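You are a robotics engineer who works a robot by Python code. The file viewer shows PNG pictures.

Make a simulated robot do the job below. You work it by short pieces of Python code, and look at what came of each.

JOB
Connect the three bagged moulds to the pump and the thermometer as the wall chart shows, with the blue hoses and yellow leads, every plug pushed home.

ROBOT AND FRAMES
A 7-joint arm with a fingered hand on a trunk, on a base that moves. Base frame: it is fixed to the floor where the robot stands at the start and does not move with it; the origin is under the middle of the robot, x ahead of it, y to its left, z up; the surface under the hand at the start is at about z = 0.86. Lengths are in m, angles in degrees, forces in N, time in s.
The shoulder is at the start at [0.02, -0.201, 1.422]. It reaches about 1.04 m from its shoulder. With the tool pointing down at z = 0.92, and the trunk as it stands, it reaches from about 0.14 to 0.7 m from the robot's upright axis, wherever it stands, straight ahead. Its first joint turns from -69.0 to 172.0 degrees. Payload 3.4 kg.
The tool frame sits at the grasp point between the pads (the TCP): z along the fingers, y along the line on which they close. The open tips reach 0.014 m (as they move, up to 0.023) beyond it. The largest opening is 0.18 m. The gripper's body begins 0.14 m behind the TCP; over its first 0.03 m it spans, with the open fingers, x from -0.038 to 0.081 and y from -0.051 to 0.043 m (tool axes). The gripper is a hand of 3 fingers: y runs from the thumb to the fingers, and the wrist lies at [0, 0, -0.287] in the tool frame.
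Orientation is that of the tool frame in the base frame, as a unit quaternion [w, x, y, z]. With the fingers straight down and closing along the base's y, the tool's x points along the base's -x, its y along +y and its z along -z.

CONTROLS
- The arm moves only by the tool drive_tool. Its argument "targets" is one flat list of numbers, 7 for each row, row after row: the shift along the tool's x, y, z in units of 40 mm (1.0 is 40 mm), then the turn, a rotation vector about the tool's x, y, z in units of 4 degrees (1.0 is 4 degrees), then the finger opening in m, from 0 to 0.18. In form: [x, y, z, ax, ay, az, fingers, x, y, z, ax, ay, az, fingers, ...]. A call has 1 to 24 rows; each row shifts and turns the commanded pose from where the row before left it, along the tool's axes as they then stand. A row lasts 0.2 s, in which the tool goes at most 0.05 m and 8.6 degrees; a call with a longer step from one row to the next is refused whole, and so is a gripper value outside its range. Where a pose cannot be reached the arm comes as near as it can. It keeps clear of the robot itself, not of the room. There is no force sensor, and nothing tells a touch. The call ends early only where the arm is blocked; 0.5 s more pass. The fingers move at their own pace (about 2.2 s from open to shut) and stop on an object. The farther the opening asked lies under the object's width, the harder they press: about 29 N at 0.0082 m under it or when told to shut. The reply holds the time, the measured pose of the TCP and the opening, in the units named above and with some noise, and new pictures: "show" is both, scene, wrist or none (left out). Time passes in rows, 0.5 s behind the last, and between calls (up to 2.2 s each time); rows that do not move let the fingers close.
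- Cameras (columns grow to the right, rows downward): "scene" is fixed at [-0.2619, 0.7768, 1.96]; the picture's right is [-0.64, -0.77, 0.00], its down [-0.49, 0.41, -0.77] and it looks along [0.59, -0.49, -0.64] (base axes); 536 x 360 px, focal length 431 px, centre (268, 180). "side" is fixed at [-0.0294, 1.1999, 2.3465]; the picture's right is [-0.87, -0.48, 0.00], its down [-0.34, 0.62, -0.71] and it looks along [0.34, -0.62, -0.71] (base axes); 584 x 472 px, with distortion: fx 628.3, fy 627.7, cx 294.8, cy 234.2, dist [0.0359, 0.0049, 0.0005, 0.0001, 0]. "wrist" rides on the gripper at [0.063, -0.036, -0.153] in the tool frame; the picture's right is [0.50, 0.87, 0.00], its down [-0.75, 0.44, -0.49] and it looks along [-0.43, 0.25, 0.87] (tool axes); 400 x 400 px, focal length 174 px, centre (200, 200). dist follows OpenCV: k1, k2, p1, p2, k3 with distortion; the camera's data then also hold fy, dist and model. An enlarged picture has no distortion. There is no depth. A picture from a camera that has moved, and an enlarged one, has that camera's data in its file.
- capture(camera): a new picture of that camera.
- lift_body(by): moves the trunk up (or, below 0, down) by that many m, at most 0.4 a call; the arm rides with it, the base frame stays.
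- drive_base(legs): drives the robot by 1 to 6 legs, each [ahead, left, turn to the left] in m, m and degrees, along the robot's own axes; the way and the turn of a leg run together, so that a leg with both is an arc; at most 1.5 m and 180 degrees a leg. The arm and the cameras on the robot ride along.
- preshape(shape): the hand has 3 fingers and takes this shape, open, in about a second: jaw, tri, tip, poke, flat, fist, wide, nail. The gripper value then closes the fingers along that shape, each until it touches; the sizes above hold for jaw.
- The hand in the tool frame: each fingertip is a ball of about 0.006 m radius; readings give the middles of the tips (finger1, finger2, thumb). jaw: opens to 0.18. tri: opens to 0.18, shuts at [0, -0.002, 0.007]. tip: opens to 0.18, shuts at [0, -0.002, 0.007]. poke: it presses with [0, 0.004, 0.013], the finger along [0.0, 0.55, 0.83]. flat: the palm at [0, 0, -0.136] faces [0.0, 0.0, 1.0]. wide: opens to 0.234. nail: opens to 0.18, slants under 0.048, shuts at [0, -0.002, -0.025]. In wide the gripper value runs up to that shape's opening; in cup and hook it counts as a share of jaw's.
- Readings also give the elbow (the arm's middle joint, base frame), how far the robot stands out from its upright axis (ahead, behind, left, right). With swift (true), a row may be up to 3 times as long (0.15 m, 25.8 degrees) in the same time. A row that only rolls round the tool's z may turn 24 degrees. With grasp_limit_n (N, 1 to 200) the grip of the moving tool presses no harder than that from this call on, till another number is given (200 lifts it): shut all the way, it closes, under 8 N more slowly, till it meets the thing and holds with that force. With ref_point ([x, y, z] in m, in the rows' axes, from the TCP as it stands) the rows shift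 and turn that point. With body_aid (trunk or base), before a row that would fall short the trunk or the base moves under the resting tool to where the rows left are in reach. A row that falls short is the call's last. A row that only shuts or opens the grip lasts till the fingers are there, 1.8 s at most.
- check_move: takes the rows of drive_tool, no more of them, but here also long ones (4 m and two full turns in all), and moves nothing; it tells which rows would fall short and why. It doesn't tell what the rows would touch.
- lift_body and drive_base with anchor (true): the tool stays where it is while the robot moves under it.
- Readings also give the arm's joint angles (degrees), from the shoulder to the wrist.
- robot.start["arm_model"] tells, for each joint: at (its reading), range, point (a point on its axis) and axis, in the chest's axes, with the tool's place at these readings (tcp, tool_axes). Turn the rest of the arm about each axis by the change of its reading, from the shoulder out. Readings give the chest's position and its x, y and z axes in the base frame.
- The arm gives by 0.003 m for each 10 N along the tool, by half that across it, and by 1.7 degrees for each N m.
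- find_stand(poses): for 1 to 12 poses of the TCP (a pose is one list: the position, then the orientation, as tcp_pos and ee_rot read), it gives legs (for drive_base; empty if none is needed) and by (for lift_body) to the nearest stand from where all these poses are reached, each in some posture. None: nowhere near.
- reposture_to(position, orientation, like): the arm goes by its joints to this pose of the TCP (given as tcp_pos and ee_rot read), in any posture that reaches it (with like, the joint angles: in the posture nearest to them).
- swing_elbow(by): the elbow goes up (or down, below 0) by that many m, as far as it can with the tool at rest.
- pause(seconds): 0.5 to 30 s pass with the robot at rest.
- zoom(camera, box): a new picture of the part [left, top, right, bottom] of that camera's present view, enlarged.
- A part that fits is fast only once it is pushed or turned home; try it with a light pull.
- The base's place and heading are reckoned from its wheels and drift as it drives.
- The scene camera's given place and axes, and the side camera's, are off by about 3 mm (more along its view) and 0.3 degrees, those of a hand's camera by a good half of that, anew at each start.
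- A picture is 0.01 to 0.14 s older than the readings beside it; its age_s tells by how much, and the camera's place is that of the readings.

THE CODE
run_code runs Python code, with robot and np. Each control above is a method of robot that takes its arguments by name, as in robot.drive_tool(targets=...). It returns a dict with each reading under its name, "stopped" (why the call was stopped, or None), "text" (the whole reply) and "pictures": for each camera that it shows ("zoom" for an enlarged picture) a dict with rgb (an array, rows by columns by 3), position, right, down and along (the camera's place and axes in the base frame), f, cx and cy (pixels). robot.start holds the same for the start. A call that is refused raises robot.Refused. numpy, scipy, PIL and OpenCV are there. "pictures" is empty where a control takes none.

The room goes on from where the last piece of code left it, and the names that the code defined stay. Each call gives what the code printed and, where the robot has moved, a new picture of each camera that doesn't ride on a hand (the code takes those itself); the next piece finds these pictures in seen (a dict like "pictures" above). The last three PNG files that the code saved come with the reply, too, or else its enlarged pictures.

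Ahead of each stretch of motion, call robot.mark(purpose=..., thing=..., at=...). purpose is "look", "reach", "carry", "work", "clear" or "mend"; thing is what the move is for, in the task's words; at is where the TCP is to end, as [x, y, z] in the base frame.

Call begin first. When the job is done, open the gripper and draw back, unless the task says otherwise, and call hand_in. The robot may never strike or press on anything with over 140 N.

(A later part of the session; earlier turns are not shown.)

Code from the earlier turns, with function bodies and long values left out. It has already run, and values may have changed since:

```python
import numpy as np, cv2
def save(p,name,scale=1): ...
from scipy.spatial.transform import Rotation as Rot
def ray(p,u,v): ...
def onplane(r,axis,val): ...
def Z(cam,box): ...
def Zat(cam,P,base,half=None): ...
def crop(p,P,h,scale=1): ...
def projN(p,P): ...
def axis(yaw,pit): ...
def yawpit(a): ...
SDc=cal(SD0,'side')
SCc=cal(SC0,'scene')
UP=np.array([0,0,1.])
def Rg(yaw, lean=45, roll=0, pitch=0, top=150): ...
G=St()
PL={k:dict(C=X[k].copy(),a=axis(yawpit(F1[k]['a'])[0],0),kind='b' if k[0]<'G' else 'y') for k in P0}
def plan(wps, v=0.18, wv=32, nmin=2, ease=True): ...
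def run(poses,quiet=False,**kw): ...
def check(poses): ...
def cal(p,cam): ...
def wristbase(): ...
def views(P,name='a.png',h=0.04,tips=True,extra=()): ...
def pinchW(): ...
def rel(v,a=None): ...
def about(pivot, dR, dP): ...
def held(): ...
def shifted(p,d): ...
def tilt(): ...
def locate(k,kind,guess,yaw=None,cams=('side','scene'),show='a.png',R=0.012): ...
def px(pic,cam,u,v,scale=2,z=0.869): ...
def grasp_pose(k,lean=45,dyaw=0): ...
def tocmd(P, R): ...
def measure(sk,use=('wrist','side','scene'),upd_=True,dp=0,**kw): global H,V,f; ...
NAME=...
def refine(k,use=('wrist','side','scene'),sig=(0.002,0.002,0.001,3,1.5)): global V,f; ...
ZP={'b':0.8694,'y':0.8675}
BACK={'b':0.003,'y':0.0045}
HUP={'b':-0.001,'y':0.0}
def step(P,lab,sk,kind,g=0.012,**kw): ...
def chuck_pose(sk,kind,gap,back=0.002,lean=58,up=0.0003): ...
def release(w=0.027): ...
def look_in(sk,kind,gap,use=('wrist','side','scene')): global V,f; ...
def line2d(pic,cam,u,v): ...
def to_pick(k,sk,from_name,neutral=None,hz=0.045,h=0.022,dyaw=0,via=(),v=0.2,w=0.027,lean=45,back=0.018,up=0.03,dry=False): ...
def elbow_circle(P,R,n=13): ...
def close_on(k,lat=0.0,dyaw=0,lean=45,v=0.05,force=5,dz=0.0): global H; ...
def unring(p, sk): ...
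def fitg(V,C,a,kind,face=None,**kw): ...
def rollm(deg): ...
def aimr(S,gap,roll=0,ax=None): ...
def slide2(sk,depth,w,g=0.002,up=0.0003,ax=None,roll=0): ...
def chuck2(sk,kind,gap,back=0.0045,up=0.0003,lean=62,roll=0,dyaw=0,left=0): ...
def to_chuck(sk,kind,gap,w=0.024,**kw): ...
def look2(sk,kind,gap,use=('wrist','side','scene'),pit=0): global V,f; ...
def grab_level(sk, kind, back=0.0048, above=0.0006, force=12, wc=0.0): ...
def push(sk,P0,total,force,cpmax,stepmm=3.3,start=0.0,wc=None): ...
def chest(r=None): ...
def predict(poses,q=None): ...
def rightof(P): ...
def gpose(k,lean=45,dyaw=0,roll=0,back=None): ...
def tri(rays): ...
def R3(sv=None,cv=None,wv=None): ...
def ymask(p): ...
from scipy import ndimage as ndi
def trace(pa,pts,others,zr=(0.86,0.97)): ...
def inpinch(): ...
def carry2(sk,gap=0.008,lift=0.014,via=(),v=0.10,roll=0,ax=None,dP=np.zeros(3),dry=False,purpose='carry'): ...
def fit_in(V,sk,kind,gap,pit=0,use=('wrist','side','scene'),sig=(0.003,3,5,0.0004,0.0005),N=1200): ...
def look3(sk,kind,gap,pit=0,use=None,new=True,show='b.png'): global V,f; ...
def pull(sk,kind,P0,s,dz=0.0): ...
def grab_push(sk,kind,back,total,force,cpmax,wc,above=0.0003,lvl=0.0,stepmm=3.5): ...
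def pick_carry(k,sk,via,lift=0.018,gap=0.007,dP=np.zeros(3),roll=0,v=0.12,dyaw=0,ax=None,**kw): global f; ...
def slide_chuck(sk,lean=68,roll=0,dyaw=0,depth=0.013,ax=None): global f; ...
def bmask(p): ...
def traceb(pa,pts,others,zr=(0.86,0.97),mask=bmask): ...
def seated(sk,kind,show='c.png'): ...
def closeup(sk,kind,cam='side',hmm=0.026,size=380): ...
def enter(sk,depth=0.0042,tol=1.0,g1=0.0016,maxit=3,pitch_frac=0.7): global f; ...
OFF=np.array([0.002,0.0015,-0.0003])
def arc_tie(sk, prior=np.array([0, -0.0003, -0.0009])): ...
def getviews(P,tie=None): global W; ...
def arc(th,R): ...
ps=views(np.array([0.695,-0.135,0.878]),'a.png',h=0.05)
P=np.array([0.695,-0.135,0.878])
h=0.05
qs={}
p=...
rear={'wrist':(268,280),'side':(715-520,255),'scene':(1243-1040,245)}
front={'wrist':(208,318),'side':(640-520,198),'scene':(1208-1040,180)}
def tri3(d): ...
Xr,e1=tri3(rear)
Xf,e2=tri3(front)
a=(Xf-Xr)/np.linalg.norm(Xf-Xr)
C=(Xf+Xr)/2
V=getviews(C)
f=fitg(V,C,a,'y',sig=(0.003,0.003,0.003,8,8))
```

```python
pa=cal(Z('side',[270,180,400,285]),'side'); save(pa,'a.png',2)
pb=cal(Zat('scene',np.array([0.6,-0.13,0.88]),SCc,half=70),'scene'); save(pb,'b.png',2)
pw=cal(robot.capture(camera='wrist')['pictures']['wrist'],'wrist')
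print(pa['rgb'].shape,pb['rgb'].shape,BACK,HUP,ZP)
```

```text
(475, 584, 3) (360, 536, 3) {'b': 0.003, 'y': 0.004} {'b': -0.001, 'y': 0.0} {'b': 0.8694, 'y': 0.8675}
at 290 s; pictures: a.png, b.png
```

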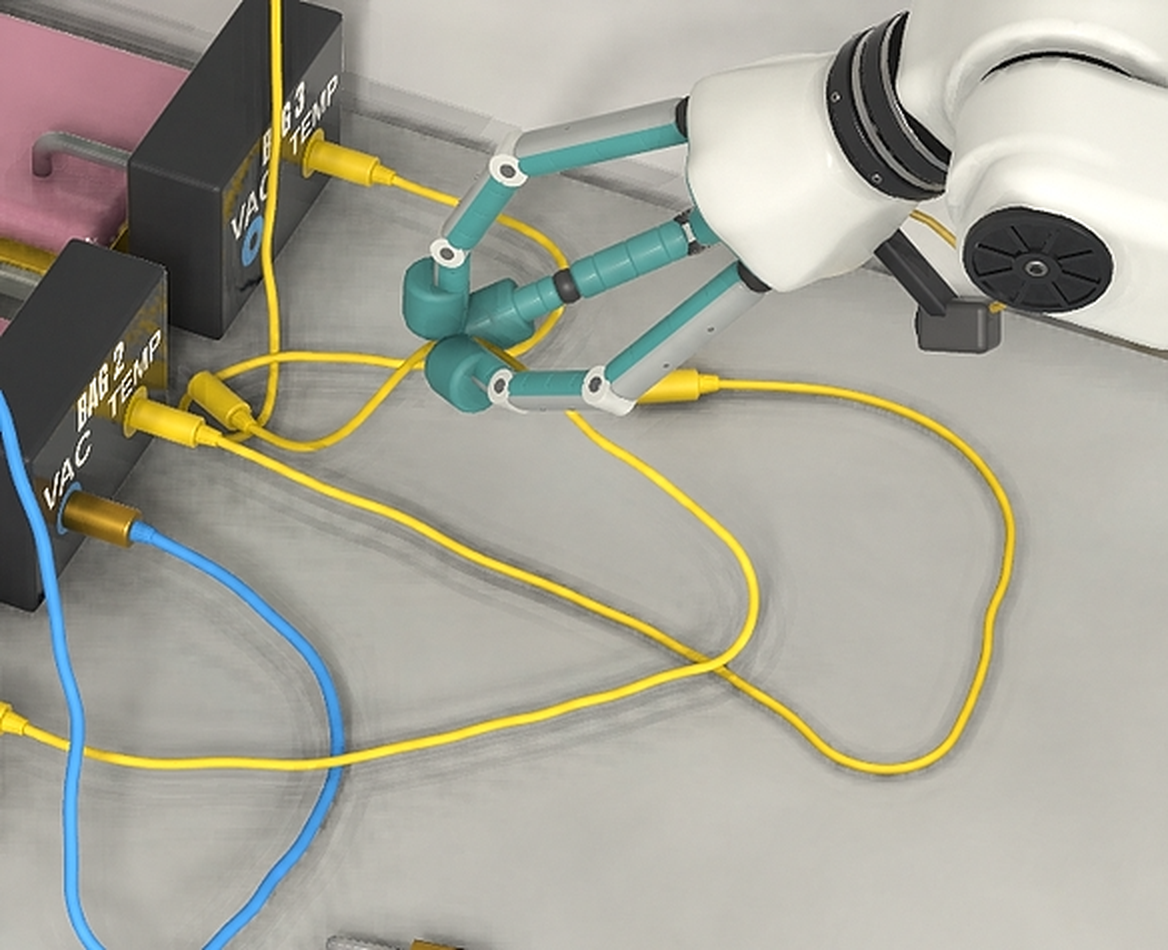

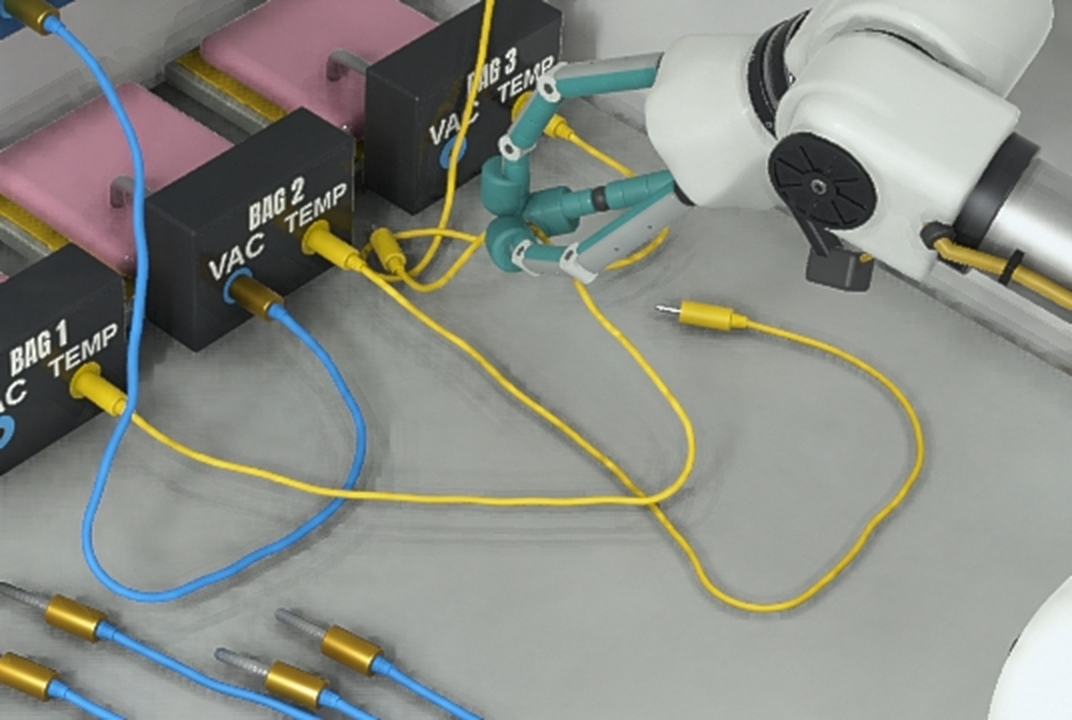

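```python
print('M'); _=traceb(pa,[(450,200),(520,226),(555,262),(560,310),(520,348),(380,362),(320,356),(240,368),(190,405),(265,420),(272,380),(268,300)],[pb,pw],zr=(0.858,0.96),mask=ymask)
print('L'); _=traceb(pa,[(300,482),(400,518),(500,567),(600,607),(680,650),(760,698),(830,755),(890,770),(960,728),(988,640),(1008,550),(985,465),(900,408),(800,387)],[pb],zr=(0.858,0.92),mask=ymask)
print('K'); _=traceb(pa,[(130,762),(250,763),(400,748),(500,725),(600,699),(700,668),(752,600),(720,525),(640,466),(585,425),(380,395),(340,435),(300,447)],[pb],zr=(0.858,0.99),mask=ymask)
print('F'); _=traceb(pa,[(200,562),(270,618),(325,680),(337,760),(315,830),(260,895)],[pb],zr=(0.858,0.93),mask=bmask)
```

```text
M
(450, 200) [(0.676, -0.24, 0.913), (0.673, -0.233, 0.92)]
(520, 226) []
(555, 262) []
(560, 310) []
(520, 348) []
(380, 362) []
(320, 356) [(0.701, -0.182, 0.868), (0.693, -0.167, 0.884)]
(240, 368) []
(190, 405) []
(265, 420) [(0.699, -0.135, 0.875), (0.685, -0.11, 0.902)]
(272, 380) [(0.71, -0.161, 0.868)]
(268, 300) [(0.725, -0.186, 0.883)]
L
(300, 482) [(0.676, -0.122, 0.864)]
(400, 518) [(0.634, -0.121, 0.867)]
(500, 567) [(0.592, -0.122, 0.861)]
(600, 607) [(0.549, -0.117, 0.865)]
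(680, 650) []
(760, 698) [(0.48, -0.109, 0.86)]
(830, 755) [(0.447, -0.096, 0.861)]
(890, 770) [(0.421, -0.089, 0.872), (0.419, -0.084, 0.879), (0.417, -0.078, 0.885), (0.415, -0.072, 0.892), (0.414, -0.067, 0.898), (0.412, -0.061, 0.904), (0.41, -0.056, 0.911)]
(960, 728) [(0.409, -0.124, 0.867)]
(988, 640) [(0.419, -0.171, 0.865)]
(1008, 550) [(0.432, -0.219, 0.863)]
(985, 465) [(0.454, -0.248, 0.871)]
(900, 408) [(0.496, -0.265, 0.866), (0.494, -0.258, 0.873), (0.492, -0.252, 0.879), (0.489, -0.246, 0.886), (0.485, -0.234, 0.898), (0.483, -0.227, 0.904), (0.481, -0.221, 0.91), (0.479, -0.215, 0.916)]
(800, 387) [(0.535, -0.259, 0.864), (0.533, -0.253, 0.87)]
K
(130, 762) [(0.655, 0.042, 0.877), (0.643, 0.062, 0.903), (0.641, 0.066, 0.908)]
(250, 763) [(0.619, 0.021, 0.877), (0.616, 0.026, 0.883), (0.613, 0.031, 0.889), (0.61, 0.036, 0.896)]
(400, 748) [(0.574, -0.008, 0.88), (0.572, -0.003, 0.887)]
(500, 725) [(0.549, -0.037, 0.878), (0.549, -0.036, 0.879), (0.549, -0.036, 0.879), (0.549, -0.036, 0.879), (0.549, -0.035, 0.88), (0.549, -0.035, 0.88), (0.548, -0.035, 0.88), (0.548, -0.035, 0.88), (0.548, -0.034, 0.881), (0.548, -0.034, 0.881), (0.548, -0.034, 0.881), (0.548, -0.034, 0.882), (0.548, -0.033, 0.882), (0.548, -0.033, 0.882), (0.548, -0.033, 0.883), (0.547, -0.033, 0.883), (0.547, -0.032, 0.883), (0.547, -0.032, 0.883), (0.547, -0.032, 0.884), (0.547, -0.032, 0.884), (0.547, -0.031, 0.884)]
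(600, 699) [(0.525, -0.067, 0.876), (0.525, -0.067, 0.876), (0.524, -0.066, 0.877), (0.524, -0.066, 0.877), (0.524, -0.066, 0.877), (0.524, -0.066, 0.877), (0.524, -0.065, 0.878), (0.524, -0.065, 0.878), (0.524, -0.065, 0.878), (0.524, -0.065, 0.879), (0.524, -0.064, 0.879), (0.523, -0.064, 0.879), (0.523, -0.064, 0.88), (0.523, -0.064, 0.88), (0.523, -0.063, 0.88), (0.523, -0.063, 0.88), (0.523, -0.063, 0.881), (0.523, -0.063, 0.881), (0.523, -0.062, 0.881), (0.523, -0.062, 0.882), (0.522, -0.062, 0.882)]
(700, 668) [(0.5, -0.098, 0.876)]
(752, 600) [(0.495, -0.129, 0.885)]
(720, 525) [(0.509, -0.128, 0.918)]
(640, 466) [(0.543, -0.13, 0.929)]
(585, 425) [(0.562, -0.123, 0.947)]
(380, 395) [(0.642, -0.118, 0.928), (0.621, -0.077, 0.973), (0.613, -0.061, 0.99)]
(340, 435) [(0.657, -0.116, 0.903), (0.639, -0.082, 0.94), (0.621, -0.048, 0.978)]
(300, 447) [(0.667, -0.103, 0.903), (0.656, -0.084, 0.925)]
F
(200, 562) [(0.678, -0.048, 0.887)]
(270, 618) [(0.646, -0.043, 0.879)]
(325, 680) [(0.613, -0.025, 0.88)]
(337, 760) []
(315, 830) [(0.58, 0.044, 0.884)]
(260, 895) [(0.583, 0.078, 0.883)]
at 290 s; pictures: none, as the robot has not moved
```

```python
R0=G.cR.copy(); P0=G.cp.copy(); print(P0)
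Rn=Rg(np.radians(4),45)
wps=[(P0+[0.004,-0.004,0.05],R0,0.0),(P0+[-0.008,0.004,0.095],R0,0.0),(np.array([0.562,-0.082,1.058]),Rn,0.0)]
path=plan(wps,v=0.09)
print(predict(path)); 
p2=[(np.array([0.54,-0.082,1.01]),Rn,0),(np.array([0.50,-0.082,0.97]),Rn,0),(np.array([0.465,-0.084,0.925]),Rn,0)]
q,e,wr=predict(path+p2); print(q,e,rightof(e),wr)
check(path)
robot.mark(purpose='mend',thing=NAME['t1'],at=[float(x) for x in path[-1][0]])
r=run(path+[path[-1]]*2); print(r['stands out'])
wristbase(); ps=views(np.array([0.61,-0.085,0.91]),'a.png',h=0.07)
```

```text
[ 0.61399325 -0.12624683  0.96962171]
(array([ -6.7,  36.3,   3.4, 128.2,  22.8, -74.3, -36.4]), array([ 0.037, -0.18 ,  1.111]), array([ 0.359, -0.096,  1.261]))
[-27.9  25.7   5.1 125.7  12.1 -53.4 -41.6] [-0.098 -0.138  1.101] 0.374 [ 0.262 -0.098  1.128]
11 rows; every row is in reach
fingertips at the last pose, as now bent (base frame): [[0.561, -0.076, 1.05], [0.567, -0.082, 1.056], [0.562, -0.087, 1.05]]
t 292.9 tcp [ 0.5579 -0.083   1.059 ] lag mm (axis,left,up) [-4.2 -0.7  1. ] rot [-0.39  0.04 -0.55] w 0.0
   tips r [7.3 4.8 5.2] z [7.3 8.2 7.8] q [-7.6, 36.2, 3.2, 129.7, 21.4, -74.9, -35.5] elbow [0.0372, -0.178, 1.1095]
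[0.563, 0.278, 0.256, 0.516]
at 293 s; pictures: scene, side, a.png
```

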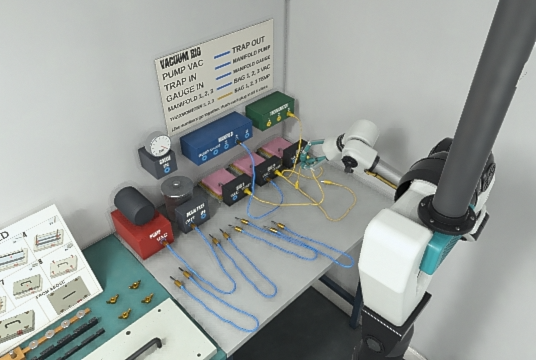

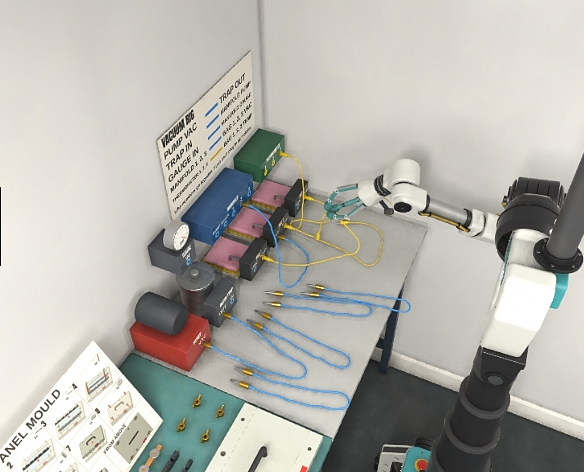

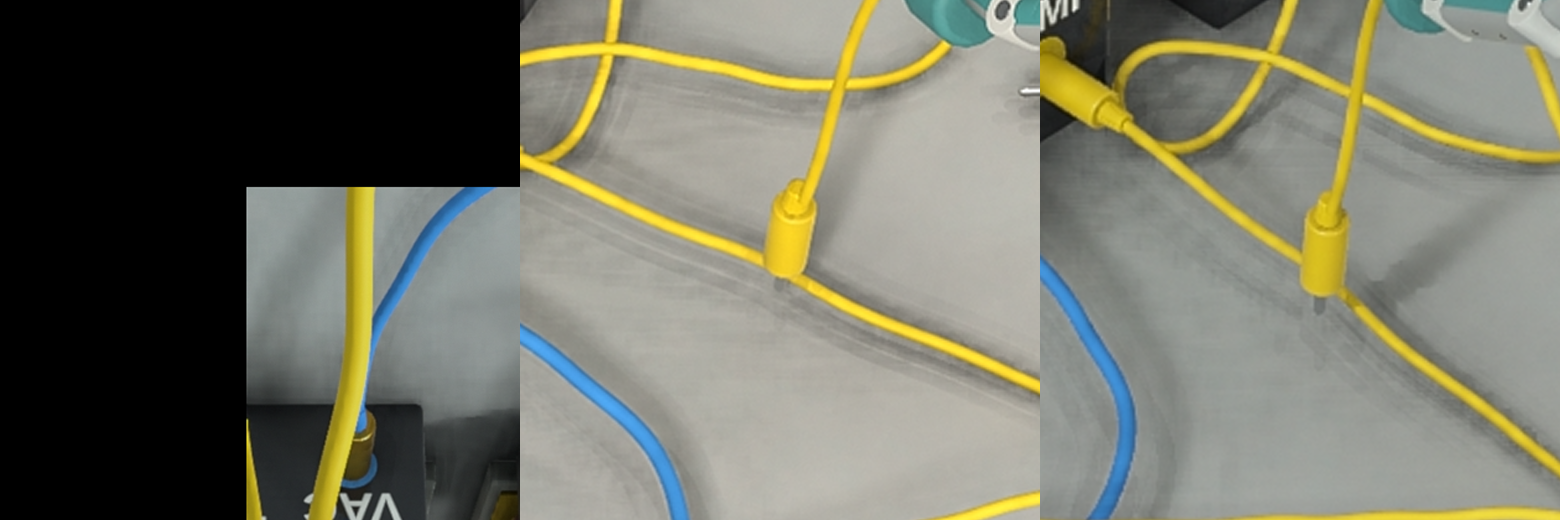

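```python
def crops(ps,P,h):
    return {cam:crop(p,P,int(h*p['f']/((P-p['position'])@p['along'])),260/int(h*p['f']/((P-p['position'])@p['along']))) for cam,p in ps.items()}
qs=crops(ps,np.array([0.61,-0.085,0.91]),0.07)
print(tri3({'side':(780-520,287),'scene':(1319-1040,312)}), tri3({'side':(795-520,208),'scene':(1328-1040,218)}))
pw=robot.capture(camera='wrist')['pictures']['wrist']; save(pw,'b.png',2)
```

```text
(array([ 0.61900242, -0.10274149,  0.8777914 ]), [1.7, 1.7]) (array([ 0.61213269, -0.09683507,  0.9180525 ]), [0.7, 0.7])
at 294 s; pictures: b.png
```

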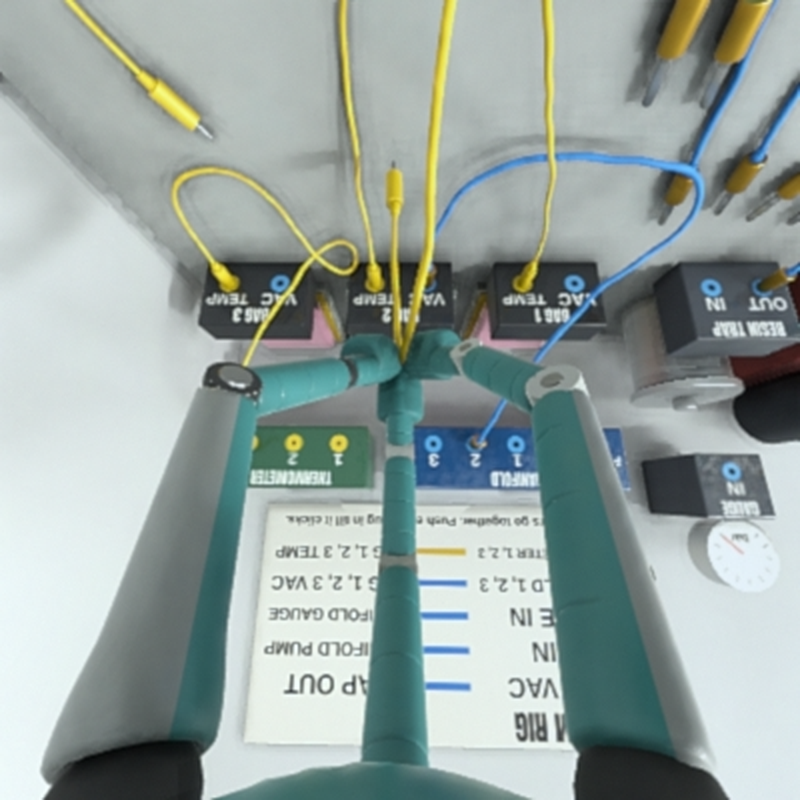

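```python
pwc=cal(pw,'wrist')
T,e=tri([ray(pwc,393/2,163/2),ray(qs['side'],780-520,287),ray(qs['scene'],1319-1040,312)]); print(T,e)
Tr,e=tri([ray(pwc,395/2,203/2),ray(qs['side'],795-520,208),ray(qs['scene'],1328-1040,218)]); print(Tr,e)
for u,v in [(343,50),(345,100),(355,170),(360,210)]: print(px(pw,'wrist',u,v,z=0.864).round(3))
```

```text
[ 0.60614382 -0.08922826  0.88834968] [11.3, 8.6, 2.8]
[ 0.60327925 -0.08739924  0.92396861] [9.3, 6.3, 3.2]
[ 0.543 -0.118  0.864]
[ 0.57  -0.119  0.864]
[ 0.621 -0.116  0.864]
[ 0.661 -0.114  0.864]
at 294 s; pictures: none, as the robot has not moved
```

```python
Rn=Rg(np.radians(4),42)
wps=[(np.array([0.578,-0.069,1.038]),G.cR,0.0),(np.array([0.555,-0.070,1.018]),G.cR,0.0),(np.array([0.515,-0.072,0.992]),G.cR,0.0),(np.array([0.480,-0.074,0.957]),Rn,0.0),(np.array([0.455,-0.076,0.915]),Rn,0.0)]
path=plan(wps,v=0.08); q,e,wr=predict(path); print(q,e,wr); check(path)
robot.mark(purpose='mend',thing=NAME['t1'],at=[float(x) for x in path[-1][0]])
r=run(path+[path[-1]]); print(r['stands out'])
pa=cal(Z('side',[270,180,400,285]),'side'); save(pa,'a.png',2)
pw=robot.capture(camera='wrist')['pictures']['wrist']; save(pw,'b.png',2)
```

```text
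[-27.8  26.7   3.2 126.1  11.6 -56.3 -39.6] [-0.096 -0.143  1.103] [ 0.263 -0.089  1.128]
15 rows; every row is in reach
fingertips at the last pose, as now bent (base frame): [[0.454, -0.07, 0.906], [0.461, -0.076, 0.912], [0.456, -0.081, 0.907]]
t 298.5 tcp [ 0.4505 -0.0762  0.913 ] lag mm (axis,left,up) [-4.5  0.1 -2. ] rot [-0.09 -0.08 -0.41] w 0.0
   tips r [7.3 4.8 5.2] z [7.3 8.2 7.8] q [-28.5, 25.8, 3.3, 127.0, 10.3, -56.5, -39.6] elbow [-0.0996, -0.1373, 1.1023]
[0.459, 0.278, 0.256, 0.449]
at 299 s; pictures: scene, side, a.png, b.png
```

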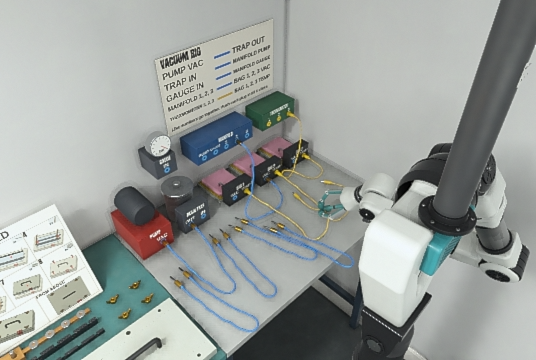

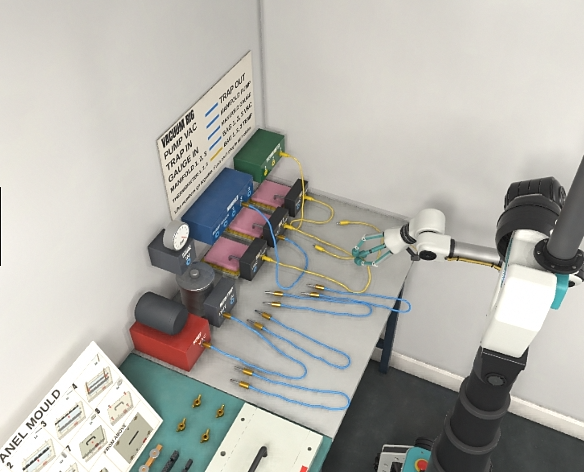

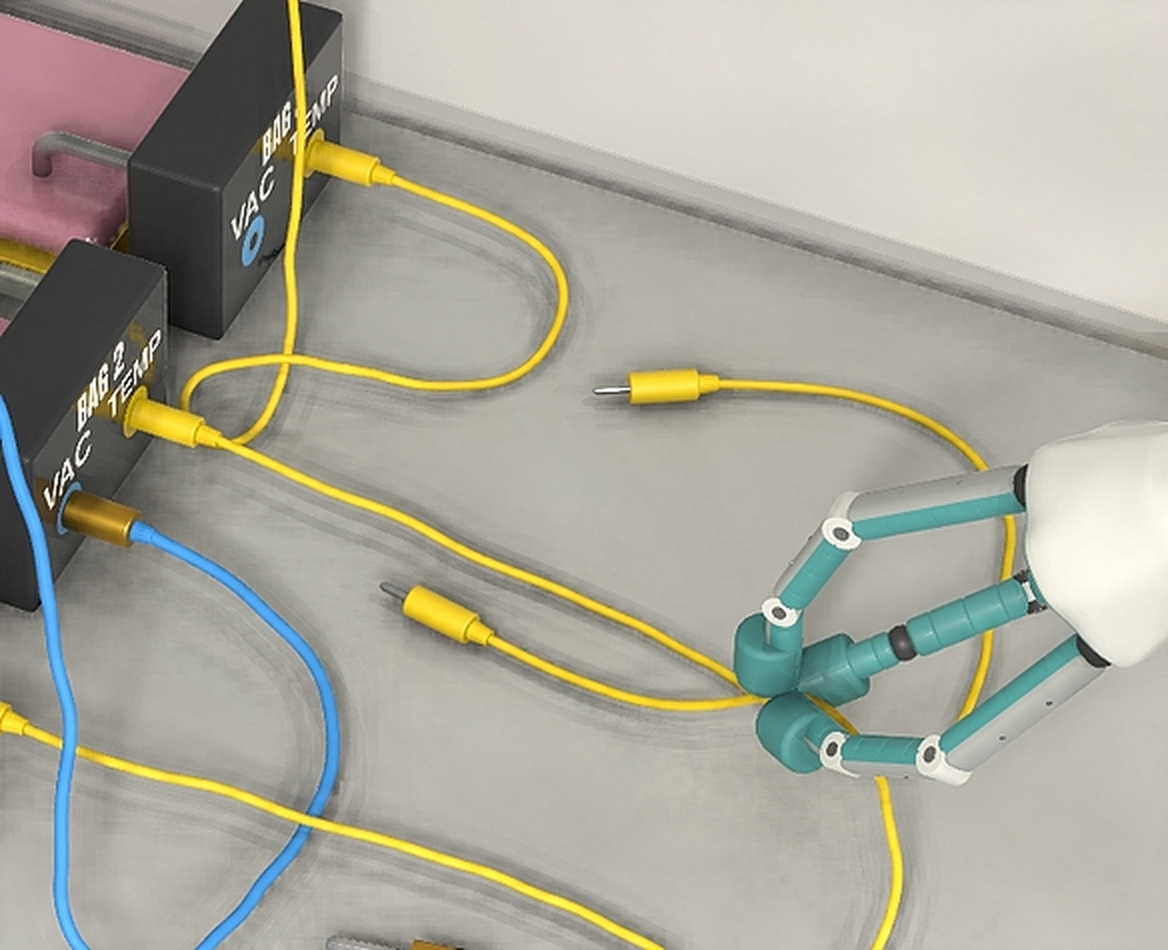

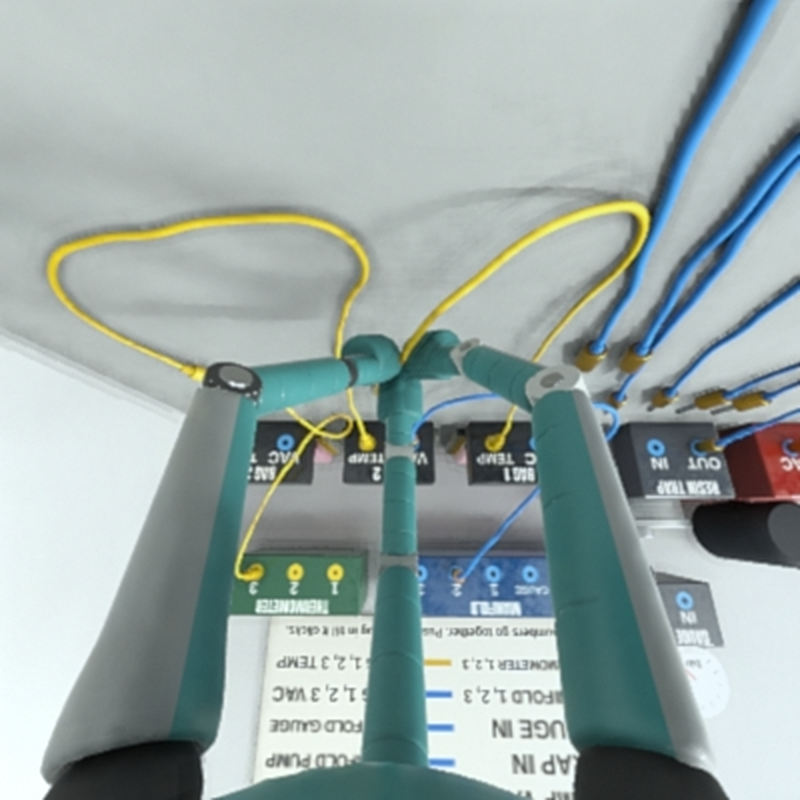

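```python
g=onplane(ray(pa,442/2,612/2),2,0.8675); print(g)
f=locate('K2','y',g[:2],yaw=-3)
def leadline(P,cams=('side','scene'),half=0.05,mask=None,z=0.8635,yaw=0,wid=0.012):
    out={}
    for c in cams:
        p=cal(Zat(c,P,{'side':SDc,'scene':SCc}[c]),c); m=(mask or ymask)(p).astype(np.float32)
        a=axis(np.radians(yaw),0); l=np.cross(UP,a); res=[]
        for s in np.arange(-half,half+1e-6,0.01):
            ts=np.arange(-wid,wid,0.0001); Q=np.array([P[0],P[1],z])+s*a+np.outer(ts,l); uv=projN(p,Q)
            vals=ndi.map_coordinates(m,[uv[:,1],uv[:,0]],order=1)
            res.append((s,(vals*ts).sum()/max(vals.sum(),1e-6),vals.sum()*0.1))
        out[c]=np.array(res); print(c,(1000*out[c][:,1]).round(1),out[c][:,2].round(1))
    return out
o=leadline(np.array([0.59,-0.119,0.8635]))
```

```text
[ 0.59744154 -0.08512663  0.8675    ]
K2 [ 0.5973 -0.0839  0.8675] -6.1 [67, 63]
side [ 1.2  0.7  0.2 -0.4 -0.6 -0.5 -0.4 -1.7 -3.4 -5.  -5.7] [5.2 5.2 5.2 5.2 5.7 5.5 5.3 5.  5.3 5.4 5.4]
scene [ 1.2  0.8  0.3 -0.4 -0.3 -0.2 -0.1 -0.6 -2.2 -3.8 -4.8] [4.3 4.9 5.  4.5 4.6 4.8 4.9 4.9 4.9 4.9 5.1]
at 299 s; pictures: a.png
```

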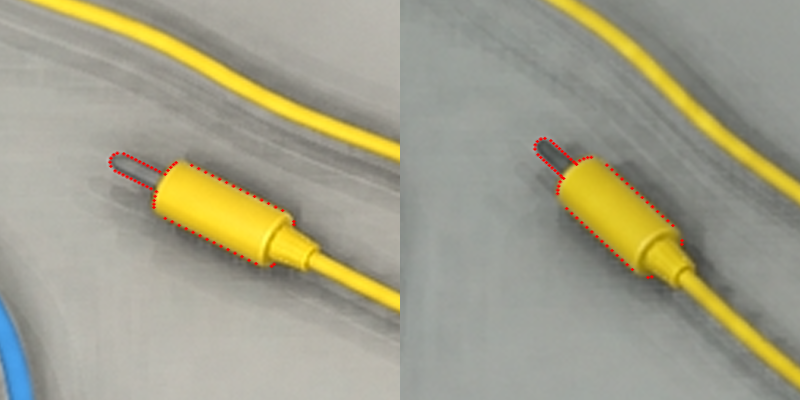

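```python
Pg,Rp=grasp_pose('K2',47,3); Ph=Pg+0.022*UP-0.006*PL['K2']['a']+OFF
P1=G.cp+np.array([0.004,0,-0.018])
robot.mark(purpose='mend',thing=NAME['t1'],at=[float(x) for x in Ph])
path=plan([(P1,G.cR,0.0)],v=0.06,nmin=2)+[(P1,G.cR.copy(),0.026)]
run(path,quiet=True)
path=plan([(P1+np.array([0.02,0,0.022]),G.cR,0.026),(Ph+np.array([-0.03,0,0.02]),Rp,0.026),(Ph,Rp,0.026)],v=0.15)
print(predict(path)); r=run(path+[path[-1]]); print(r['stands out'])
f=locate('K2','y',PL['K2']['C'][:2],yaw=-6,show=None)
refine('K2')
pa=cal(Z('side',[270,180,400,285]),'side'); save(pa,'a.png',2)
```

```text
(array([ -6.9,  21.6,  -2.1, 105.5,   4.2, -52.6, -36.6]), array([ 0.017, -0.092,  1.062]), array([ 0.379, -0.07 ,  1.094]))
t 302.8 tcp [ 0.5859 -0.0839  0.8979] lag mm (axis,left,up) [-2.6 -2.4 -0.5] rot [-0.38 -0.24 -0.41] w 0.0267
   tips r [19.2 19.3 20.1] z [8.1 6.5 7.6] q [-7.9, 20.9, -1.8, 106.6, 2.6, -52.7, -36.1] elbow [0.0103, -0.0906, 1.0615]
[0.597, 0.278, 0.256, 0.464]
K2 [ 0.6132 -0.0956  0.8675] -3.5 [20, 23]
wrist tie [ 0.2  1.  -0.4] [('v2', 0.67), ('v3', 1.0), ('y3', 0.79), ('v1', 1.0)]
C [ 0.6169 -0.0959  0.8683] yaw,pitch [ 0.6 -1.6] score 17.3 | plug - pinch [ 32.9 -12.8 -17.4]
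moved [ 3.6 -0.1  0.8]
at 303 s; pictures: scene, side, b.png, a.png
```

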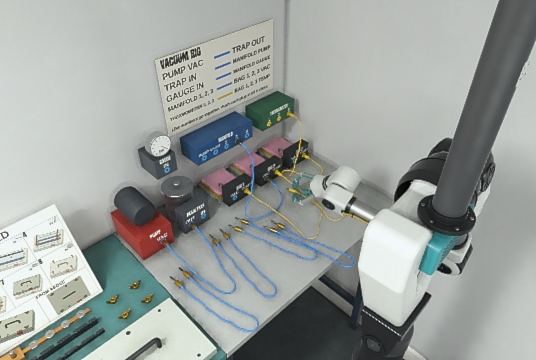

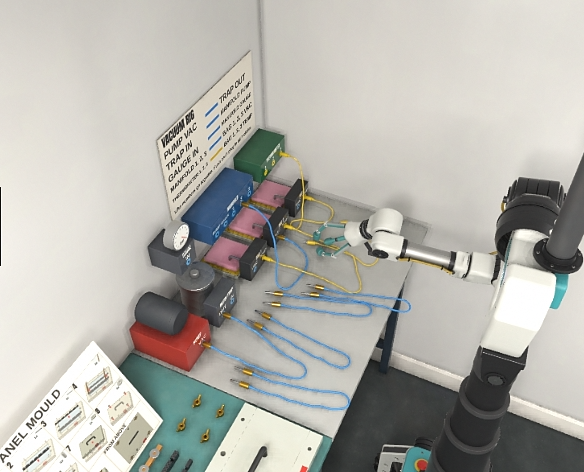

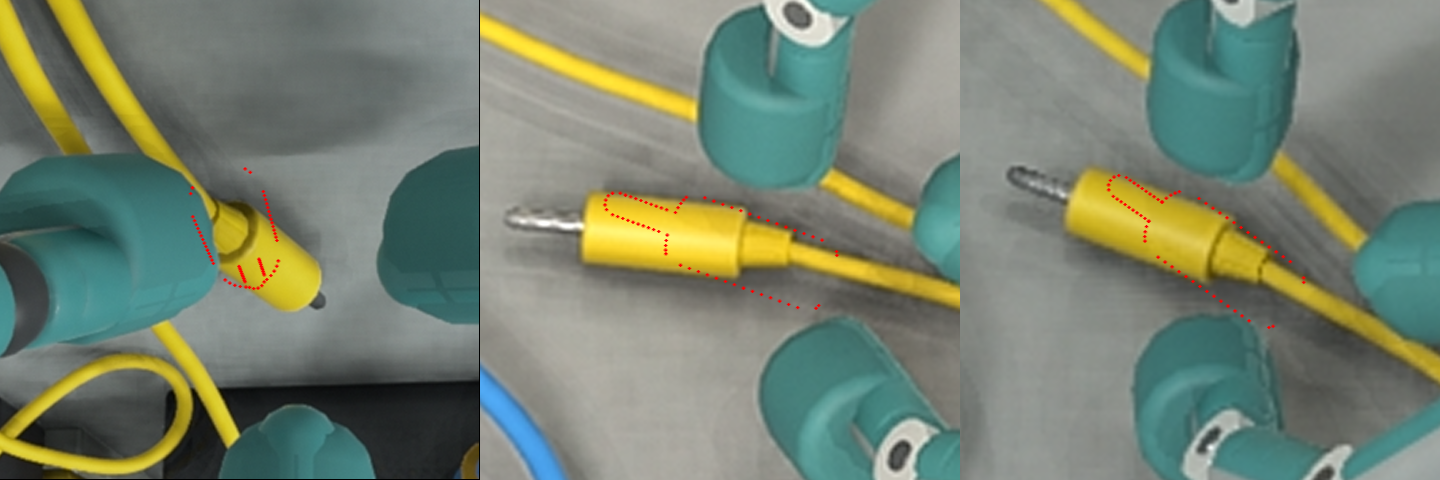

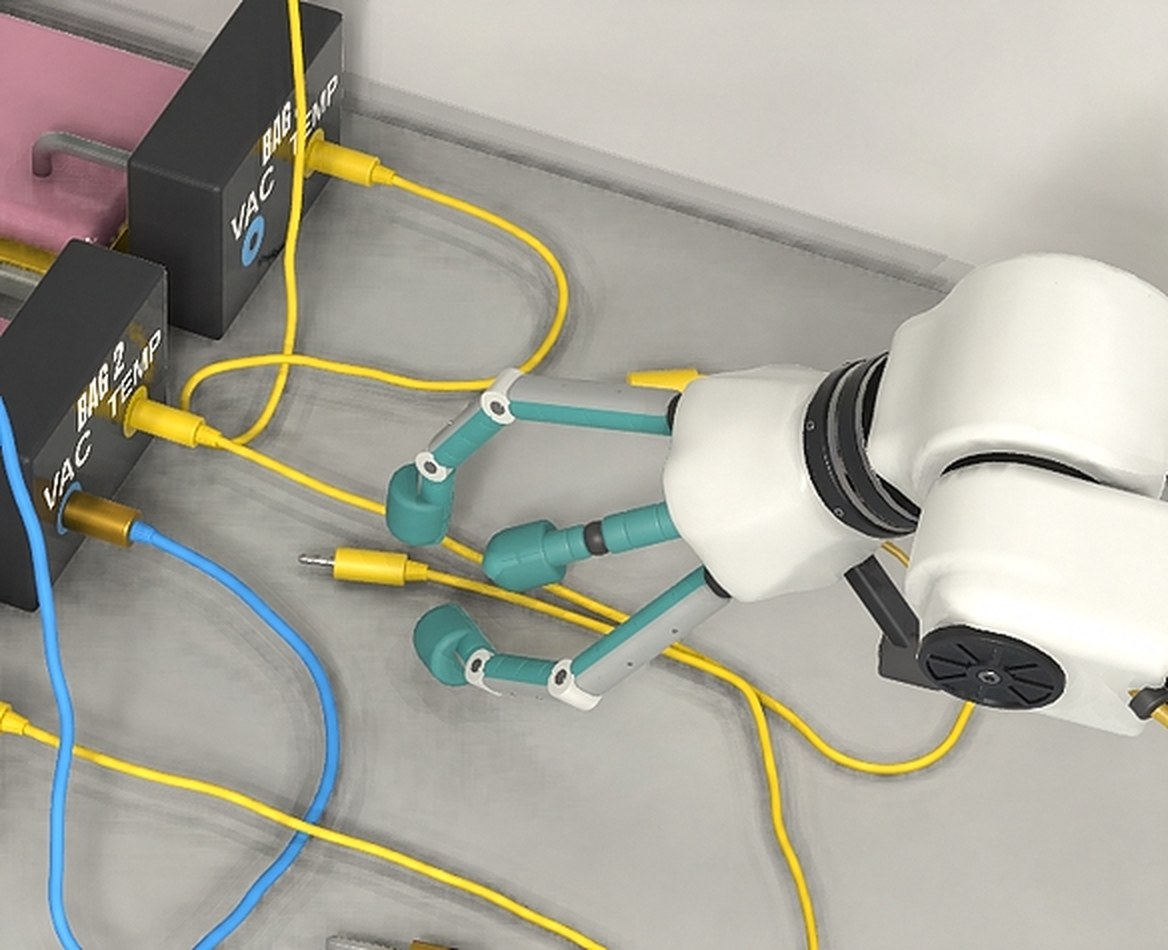

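```python
g=onplane(ray(pa,371/2,567/2),2,0.8675); print(g)
f=locate('K2','y',g[:2],yaw=22,show='a.png')
refine('K2'); print(PL['K2'])
```

```text
[ 0.6308003  -0.09278179  0.8675    ]
K2 [ 0.6316 -0.0932  0.8675] 19.6 [51, 56]
wrist tie [ 0.2  1.  -0.4] [('v2', 0.67), ('v3', 1.0), ('y3', 0.79), ('v1', 1.0)]
C [ 0.6318 -0.0925  0.8679] yaw,pitch [18.4 -1. ] score 65.7 | plug - pinch [ 42.6 -23.6 -18. ]
moved [0.5 0.6 0.4]
{'C': array([ 0.63182848, -0.09247426,  0.86789103]), 'a': array([0.9486574 , 0.31630546, 0.        ]), 'kind': 'y'}
at 303 s; pictures: a.png, b.png
```

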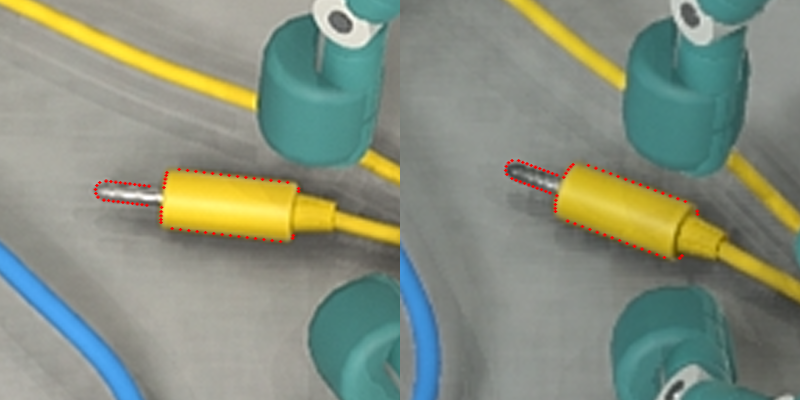

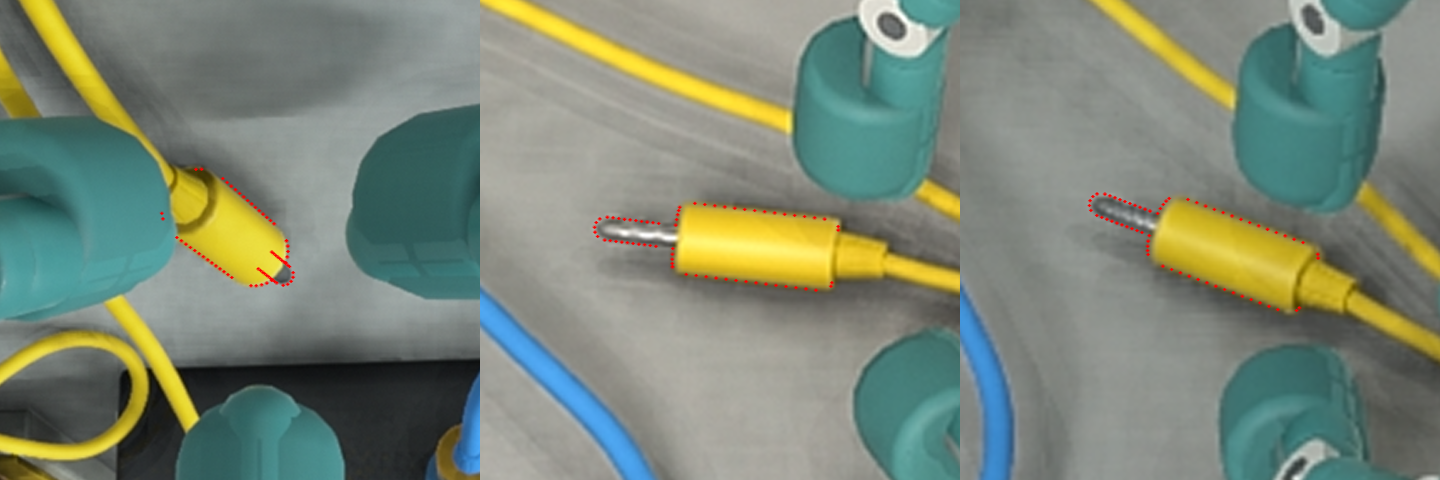

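```python
Pg,Rp=grasp_pose('K2',47,-1); Pc,Rc=tocmd(Pg+0.011*UP-0.001*PL['K2']['a'],Rp)
path=plan([(Pc,Rc,0.026)],v=0.08,wv=25); print(predict(path))
robot.mark(purpose='mend',thing=NAME['t1'],at=[float(x) for x in Pc])
r=run(path+[path[-1]]); print(r['stands out'])
refine('K2')
pa=cal(Z('side',[295,215,365,272]),'side'); save(pa,'a.png',1.5)
pw=robot.capture(camera='wrist')['pictures']['wrist']; save(pw,'c.png',2)
```

```text
(array([ -1.4,  41. , -10. ,  96.1,  38.6, -40. , -57.7]), array([ 0.068, -0.194,  1.127]), array([ 0.43 , -0.158,  1.084]))
t 304.5 tcp [ 0.6255 -0.0947  0.8875] lag mm (axis,left,up) [-3.9 -1.9  0.3] rot [-0.46 -0.27 -0.51] w 0.0267
   tips r [19.2 19.3 20.1] z [8.1 6.5 7.6] q [-3.0, 40.1, -8.7, 98.0, 36.0, -40.8, -56.6] elbow [0.0615, -0.1913, 1.1237]
[0.635, 0.278, 0.256, 0.53]
wrist tie [-0.4  0.1  0.6] [('y2', 0.79), ('y1', 0.79), ('y3', 0.79), ('t1', 1.0)]
C [ 0.6321 -0.0933  0.8678] yaw,pitch [21.1 -0.4] score 68.6 | plug - pinch [ 8.  -0.3 -8. ]
moved [ 0.  -0.8 -0.1]
at 305 s; pictures: scene, side, b.png, a.png, c.png
```

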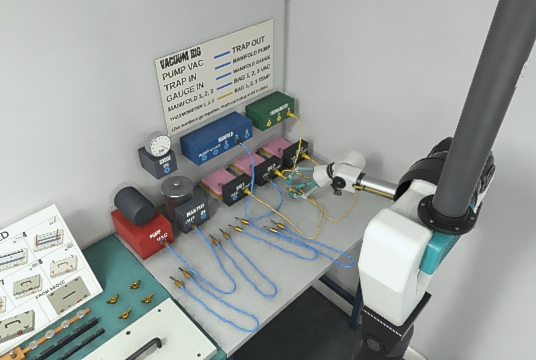

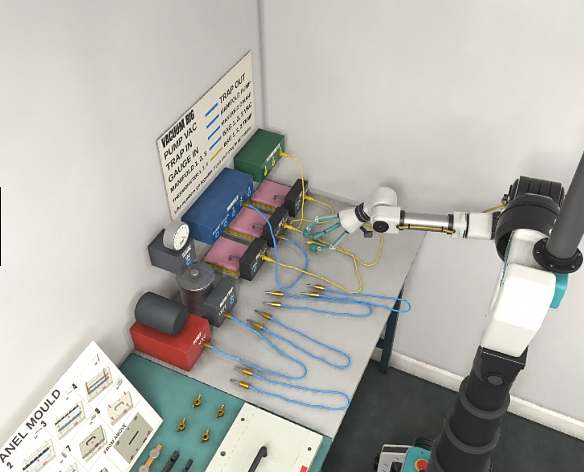

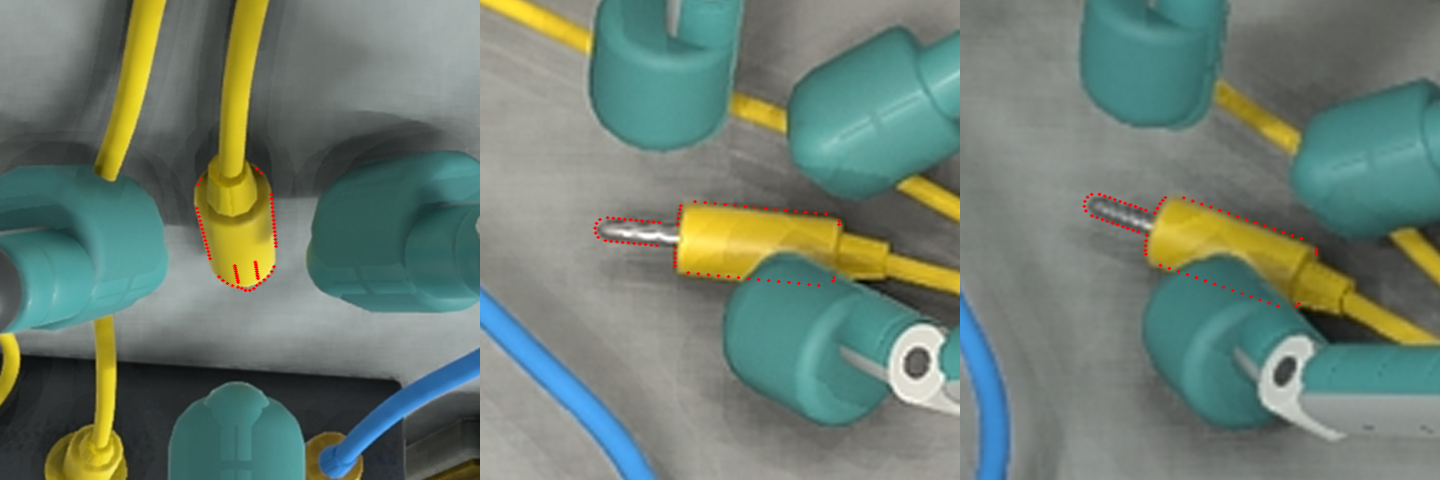

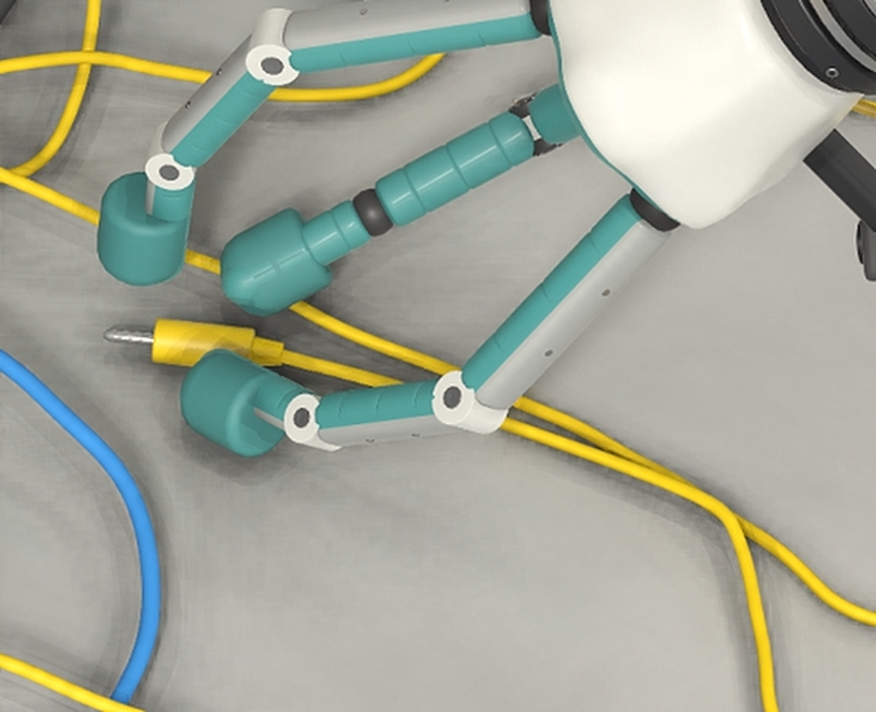

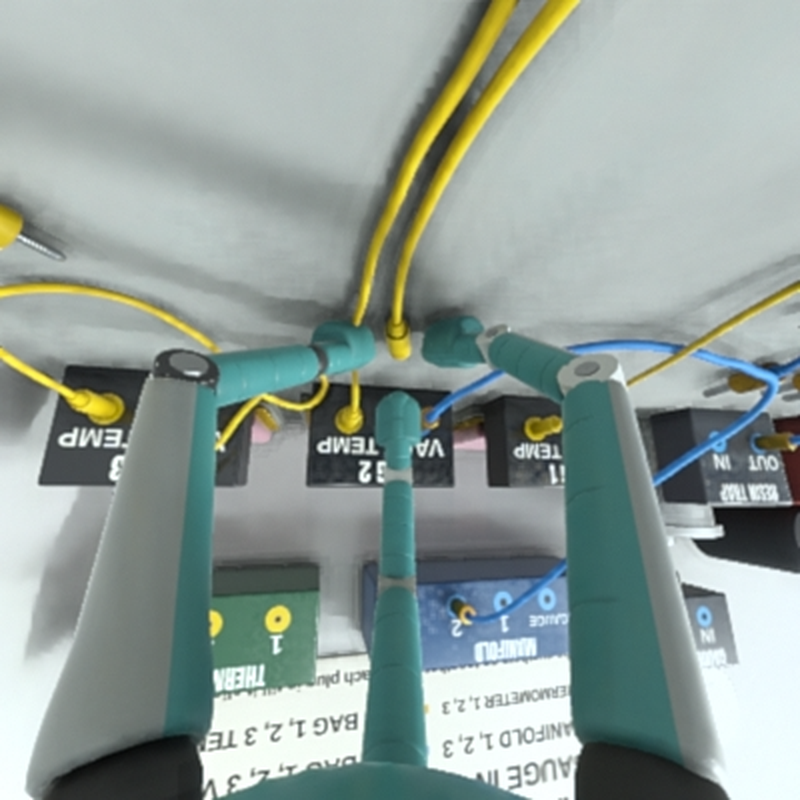

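```python
pwc=shifted(cal(pw,'wrist'),G.d)
s=2/1.5
_=traceb(pa,[(u*s,v*s) for u,v in [(30,188),(70,208),(200,262),(310,313),(350,335),(400,354),(440,368),(530,405),(580,425),(620,447)]],[pwc],zr=(0.858,0.90),mask=ymask)
print('K'); _=traceb(pa,[(u*s,v*s) for u,v in [(300,360),(340,370),(380,380),(530,432),(600,457),(700,497)]],[pwc],zr=(0.858,0.90),mask=ymask)
for u,v in [(360,310),(368,270),(385,220),(410,160),(445,105),(480,45)]: print(px(pw,'wrist',u,v,z=0.8635).round(4))
```

```text
(40.0, 250.66666666666666) [(0.69, -0.105, 0.887)]
(93.33333333333333, 277.3333333333333) [(0.679, -0.106, 0.884)]
(266.66666666666663, 349.3333333333333) []
(413.3333333333333, 417.3333333333333) [(0.612, -0.118, 0.867), (0.605, -0.103, 0.884)]
(466.66666666666663, 446.66666666666663) [(0.6, -0.118, 0.865), (0.594, -0.105, 0.879)]
(533.3333333333333, 472.0) [(0.586, -0.119, 0.863), (0.581, -0.109, 0.875)]
(586.6666666666666, 490.66666666666663) [(0.575, -0.12, 0.863), (0.571, -0.111, 0.873)]
(706.6666666666666, 540.0) [(0.548, -0.119, 0.863), (0.545, -0.113, 0.87)]
(773.3333333333333, 566.6666666666666) [(0.533, -0.119, 0.864), (0.531, -0.113, 0.87)]
(826.6666666666666, 596.0) [(0.52, -0.116, 0.864), (0.518, -0.111, 0.869)]
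K
(400.0, 480.0) [(0.607, -0.102, 0.866)]
(453.3333333333333, 493.3333333333333) [(0.597, -0.105, 0.865)]
(506.66666666666663, 506.66666666666663) [(0.586, -0.107, 0.865)]
(706.6666666666666, 576.0) [(0.543, -0.11, 0.863)]
(800.0, 609.3333333333333) [(0.525, -0.115, 0.859), (0.523, -0.11, 0.865)]
(933.3333333333333, 662.6666666666666) []
[ 0.6134 -0.1171  0.8635]
[ 0.5833 -0.1199  0.8635]
[ 0.5579 -0.1204  0.8635]
[ 0.5375 -0.1197  0.8635]
[ 0.5237 -0.1169  0.8635]
[ 0.5127 -0.1152  0.8635]
at 305 s; pictures: none, as the robot has not moved
```

```python
PL['K2']['a']=axis(np.radians(20),0)
robot.mark(purpose='mend',thing=NAME['t1'],at=[0.60,-0.119,0.885])
close_on('K2',lean=47,force=3,dz=-0.0015)
f=measure(None,show='b.png'); inpinch()
if abs(rel(f['C']-PL['K2']['C'])).max()<3.5 and G.w>0.010:
    C,a=held(); tgt=np.array([0.600,-0.1187,0.8675+0.008])
    dR=Rot.from_euler('z',np.radians(0.5)-yawpit(a)[0]).as_matrix()
    P,R=about(C,dR,tgt-C); P=P+0.0015*UP
    path=plan([(G.cp+0.011*UP,G.cR,G.cw),(P+0.004*UP,R,G.cw),(P,R,G.cw)],v=0.07,wv=35)
    r=run(path+[path[-1]]); print(tilt())
    f=measure(None,show='a.png',sig=(0.002,0.002,0.002,4,5)); inpinch()
    pw=robot.capture(camera='wrist')['pictures']['wrist']; save(pw,'c.png',2)
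```

```text
t 306.5 tcp [ 0.6275 -0.0963  0.8773] lag mm (axis,left,up) [-3.9 -3.8  3.1] rot [-0.4  -0.63 -0.36] w 0.0095
   tips r [11.8  6.1 10.5] z [7.1 6.4 6.9] q [-1.8, 42.1, -10.7, 95.3, 41.3, -37.7, -61.0] elbow [0.0671, -0.1973, 1.1301]
tilt 0.0022 0.0016
wrist tie [ 0.4 -0.7 -1.5] [('y2', 0.85), ('y1', 0.79), ('y3', 0.79), ('t1', 1.0)]
C [ 0.6339 -0.094   0.8673] yaw,pitch [14.3 -1.6] score 55.2 | plug - pinch [ 4.8 -0.4 -2.1]
in hand change [ 0.1  0.1 -1.7] lean_eff 48.6 dw [ 0.  -0.1  0.1]
   plug-pinch [ 4.9  0.6 -1.9] top finger-plug [ 2.7  0.2 10.7]
at 307 s; pictures: scene, side, b.png
```

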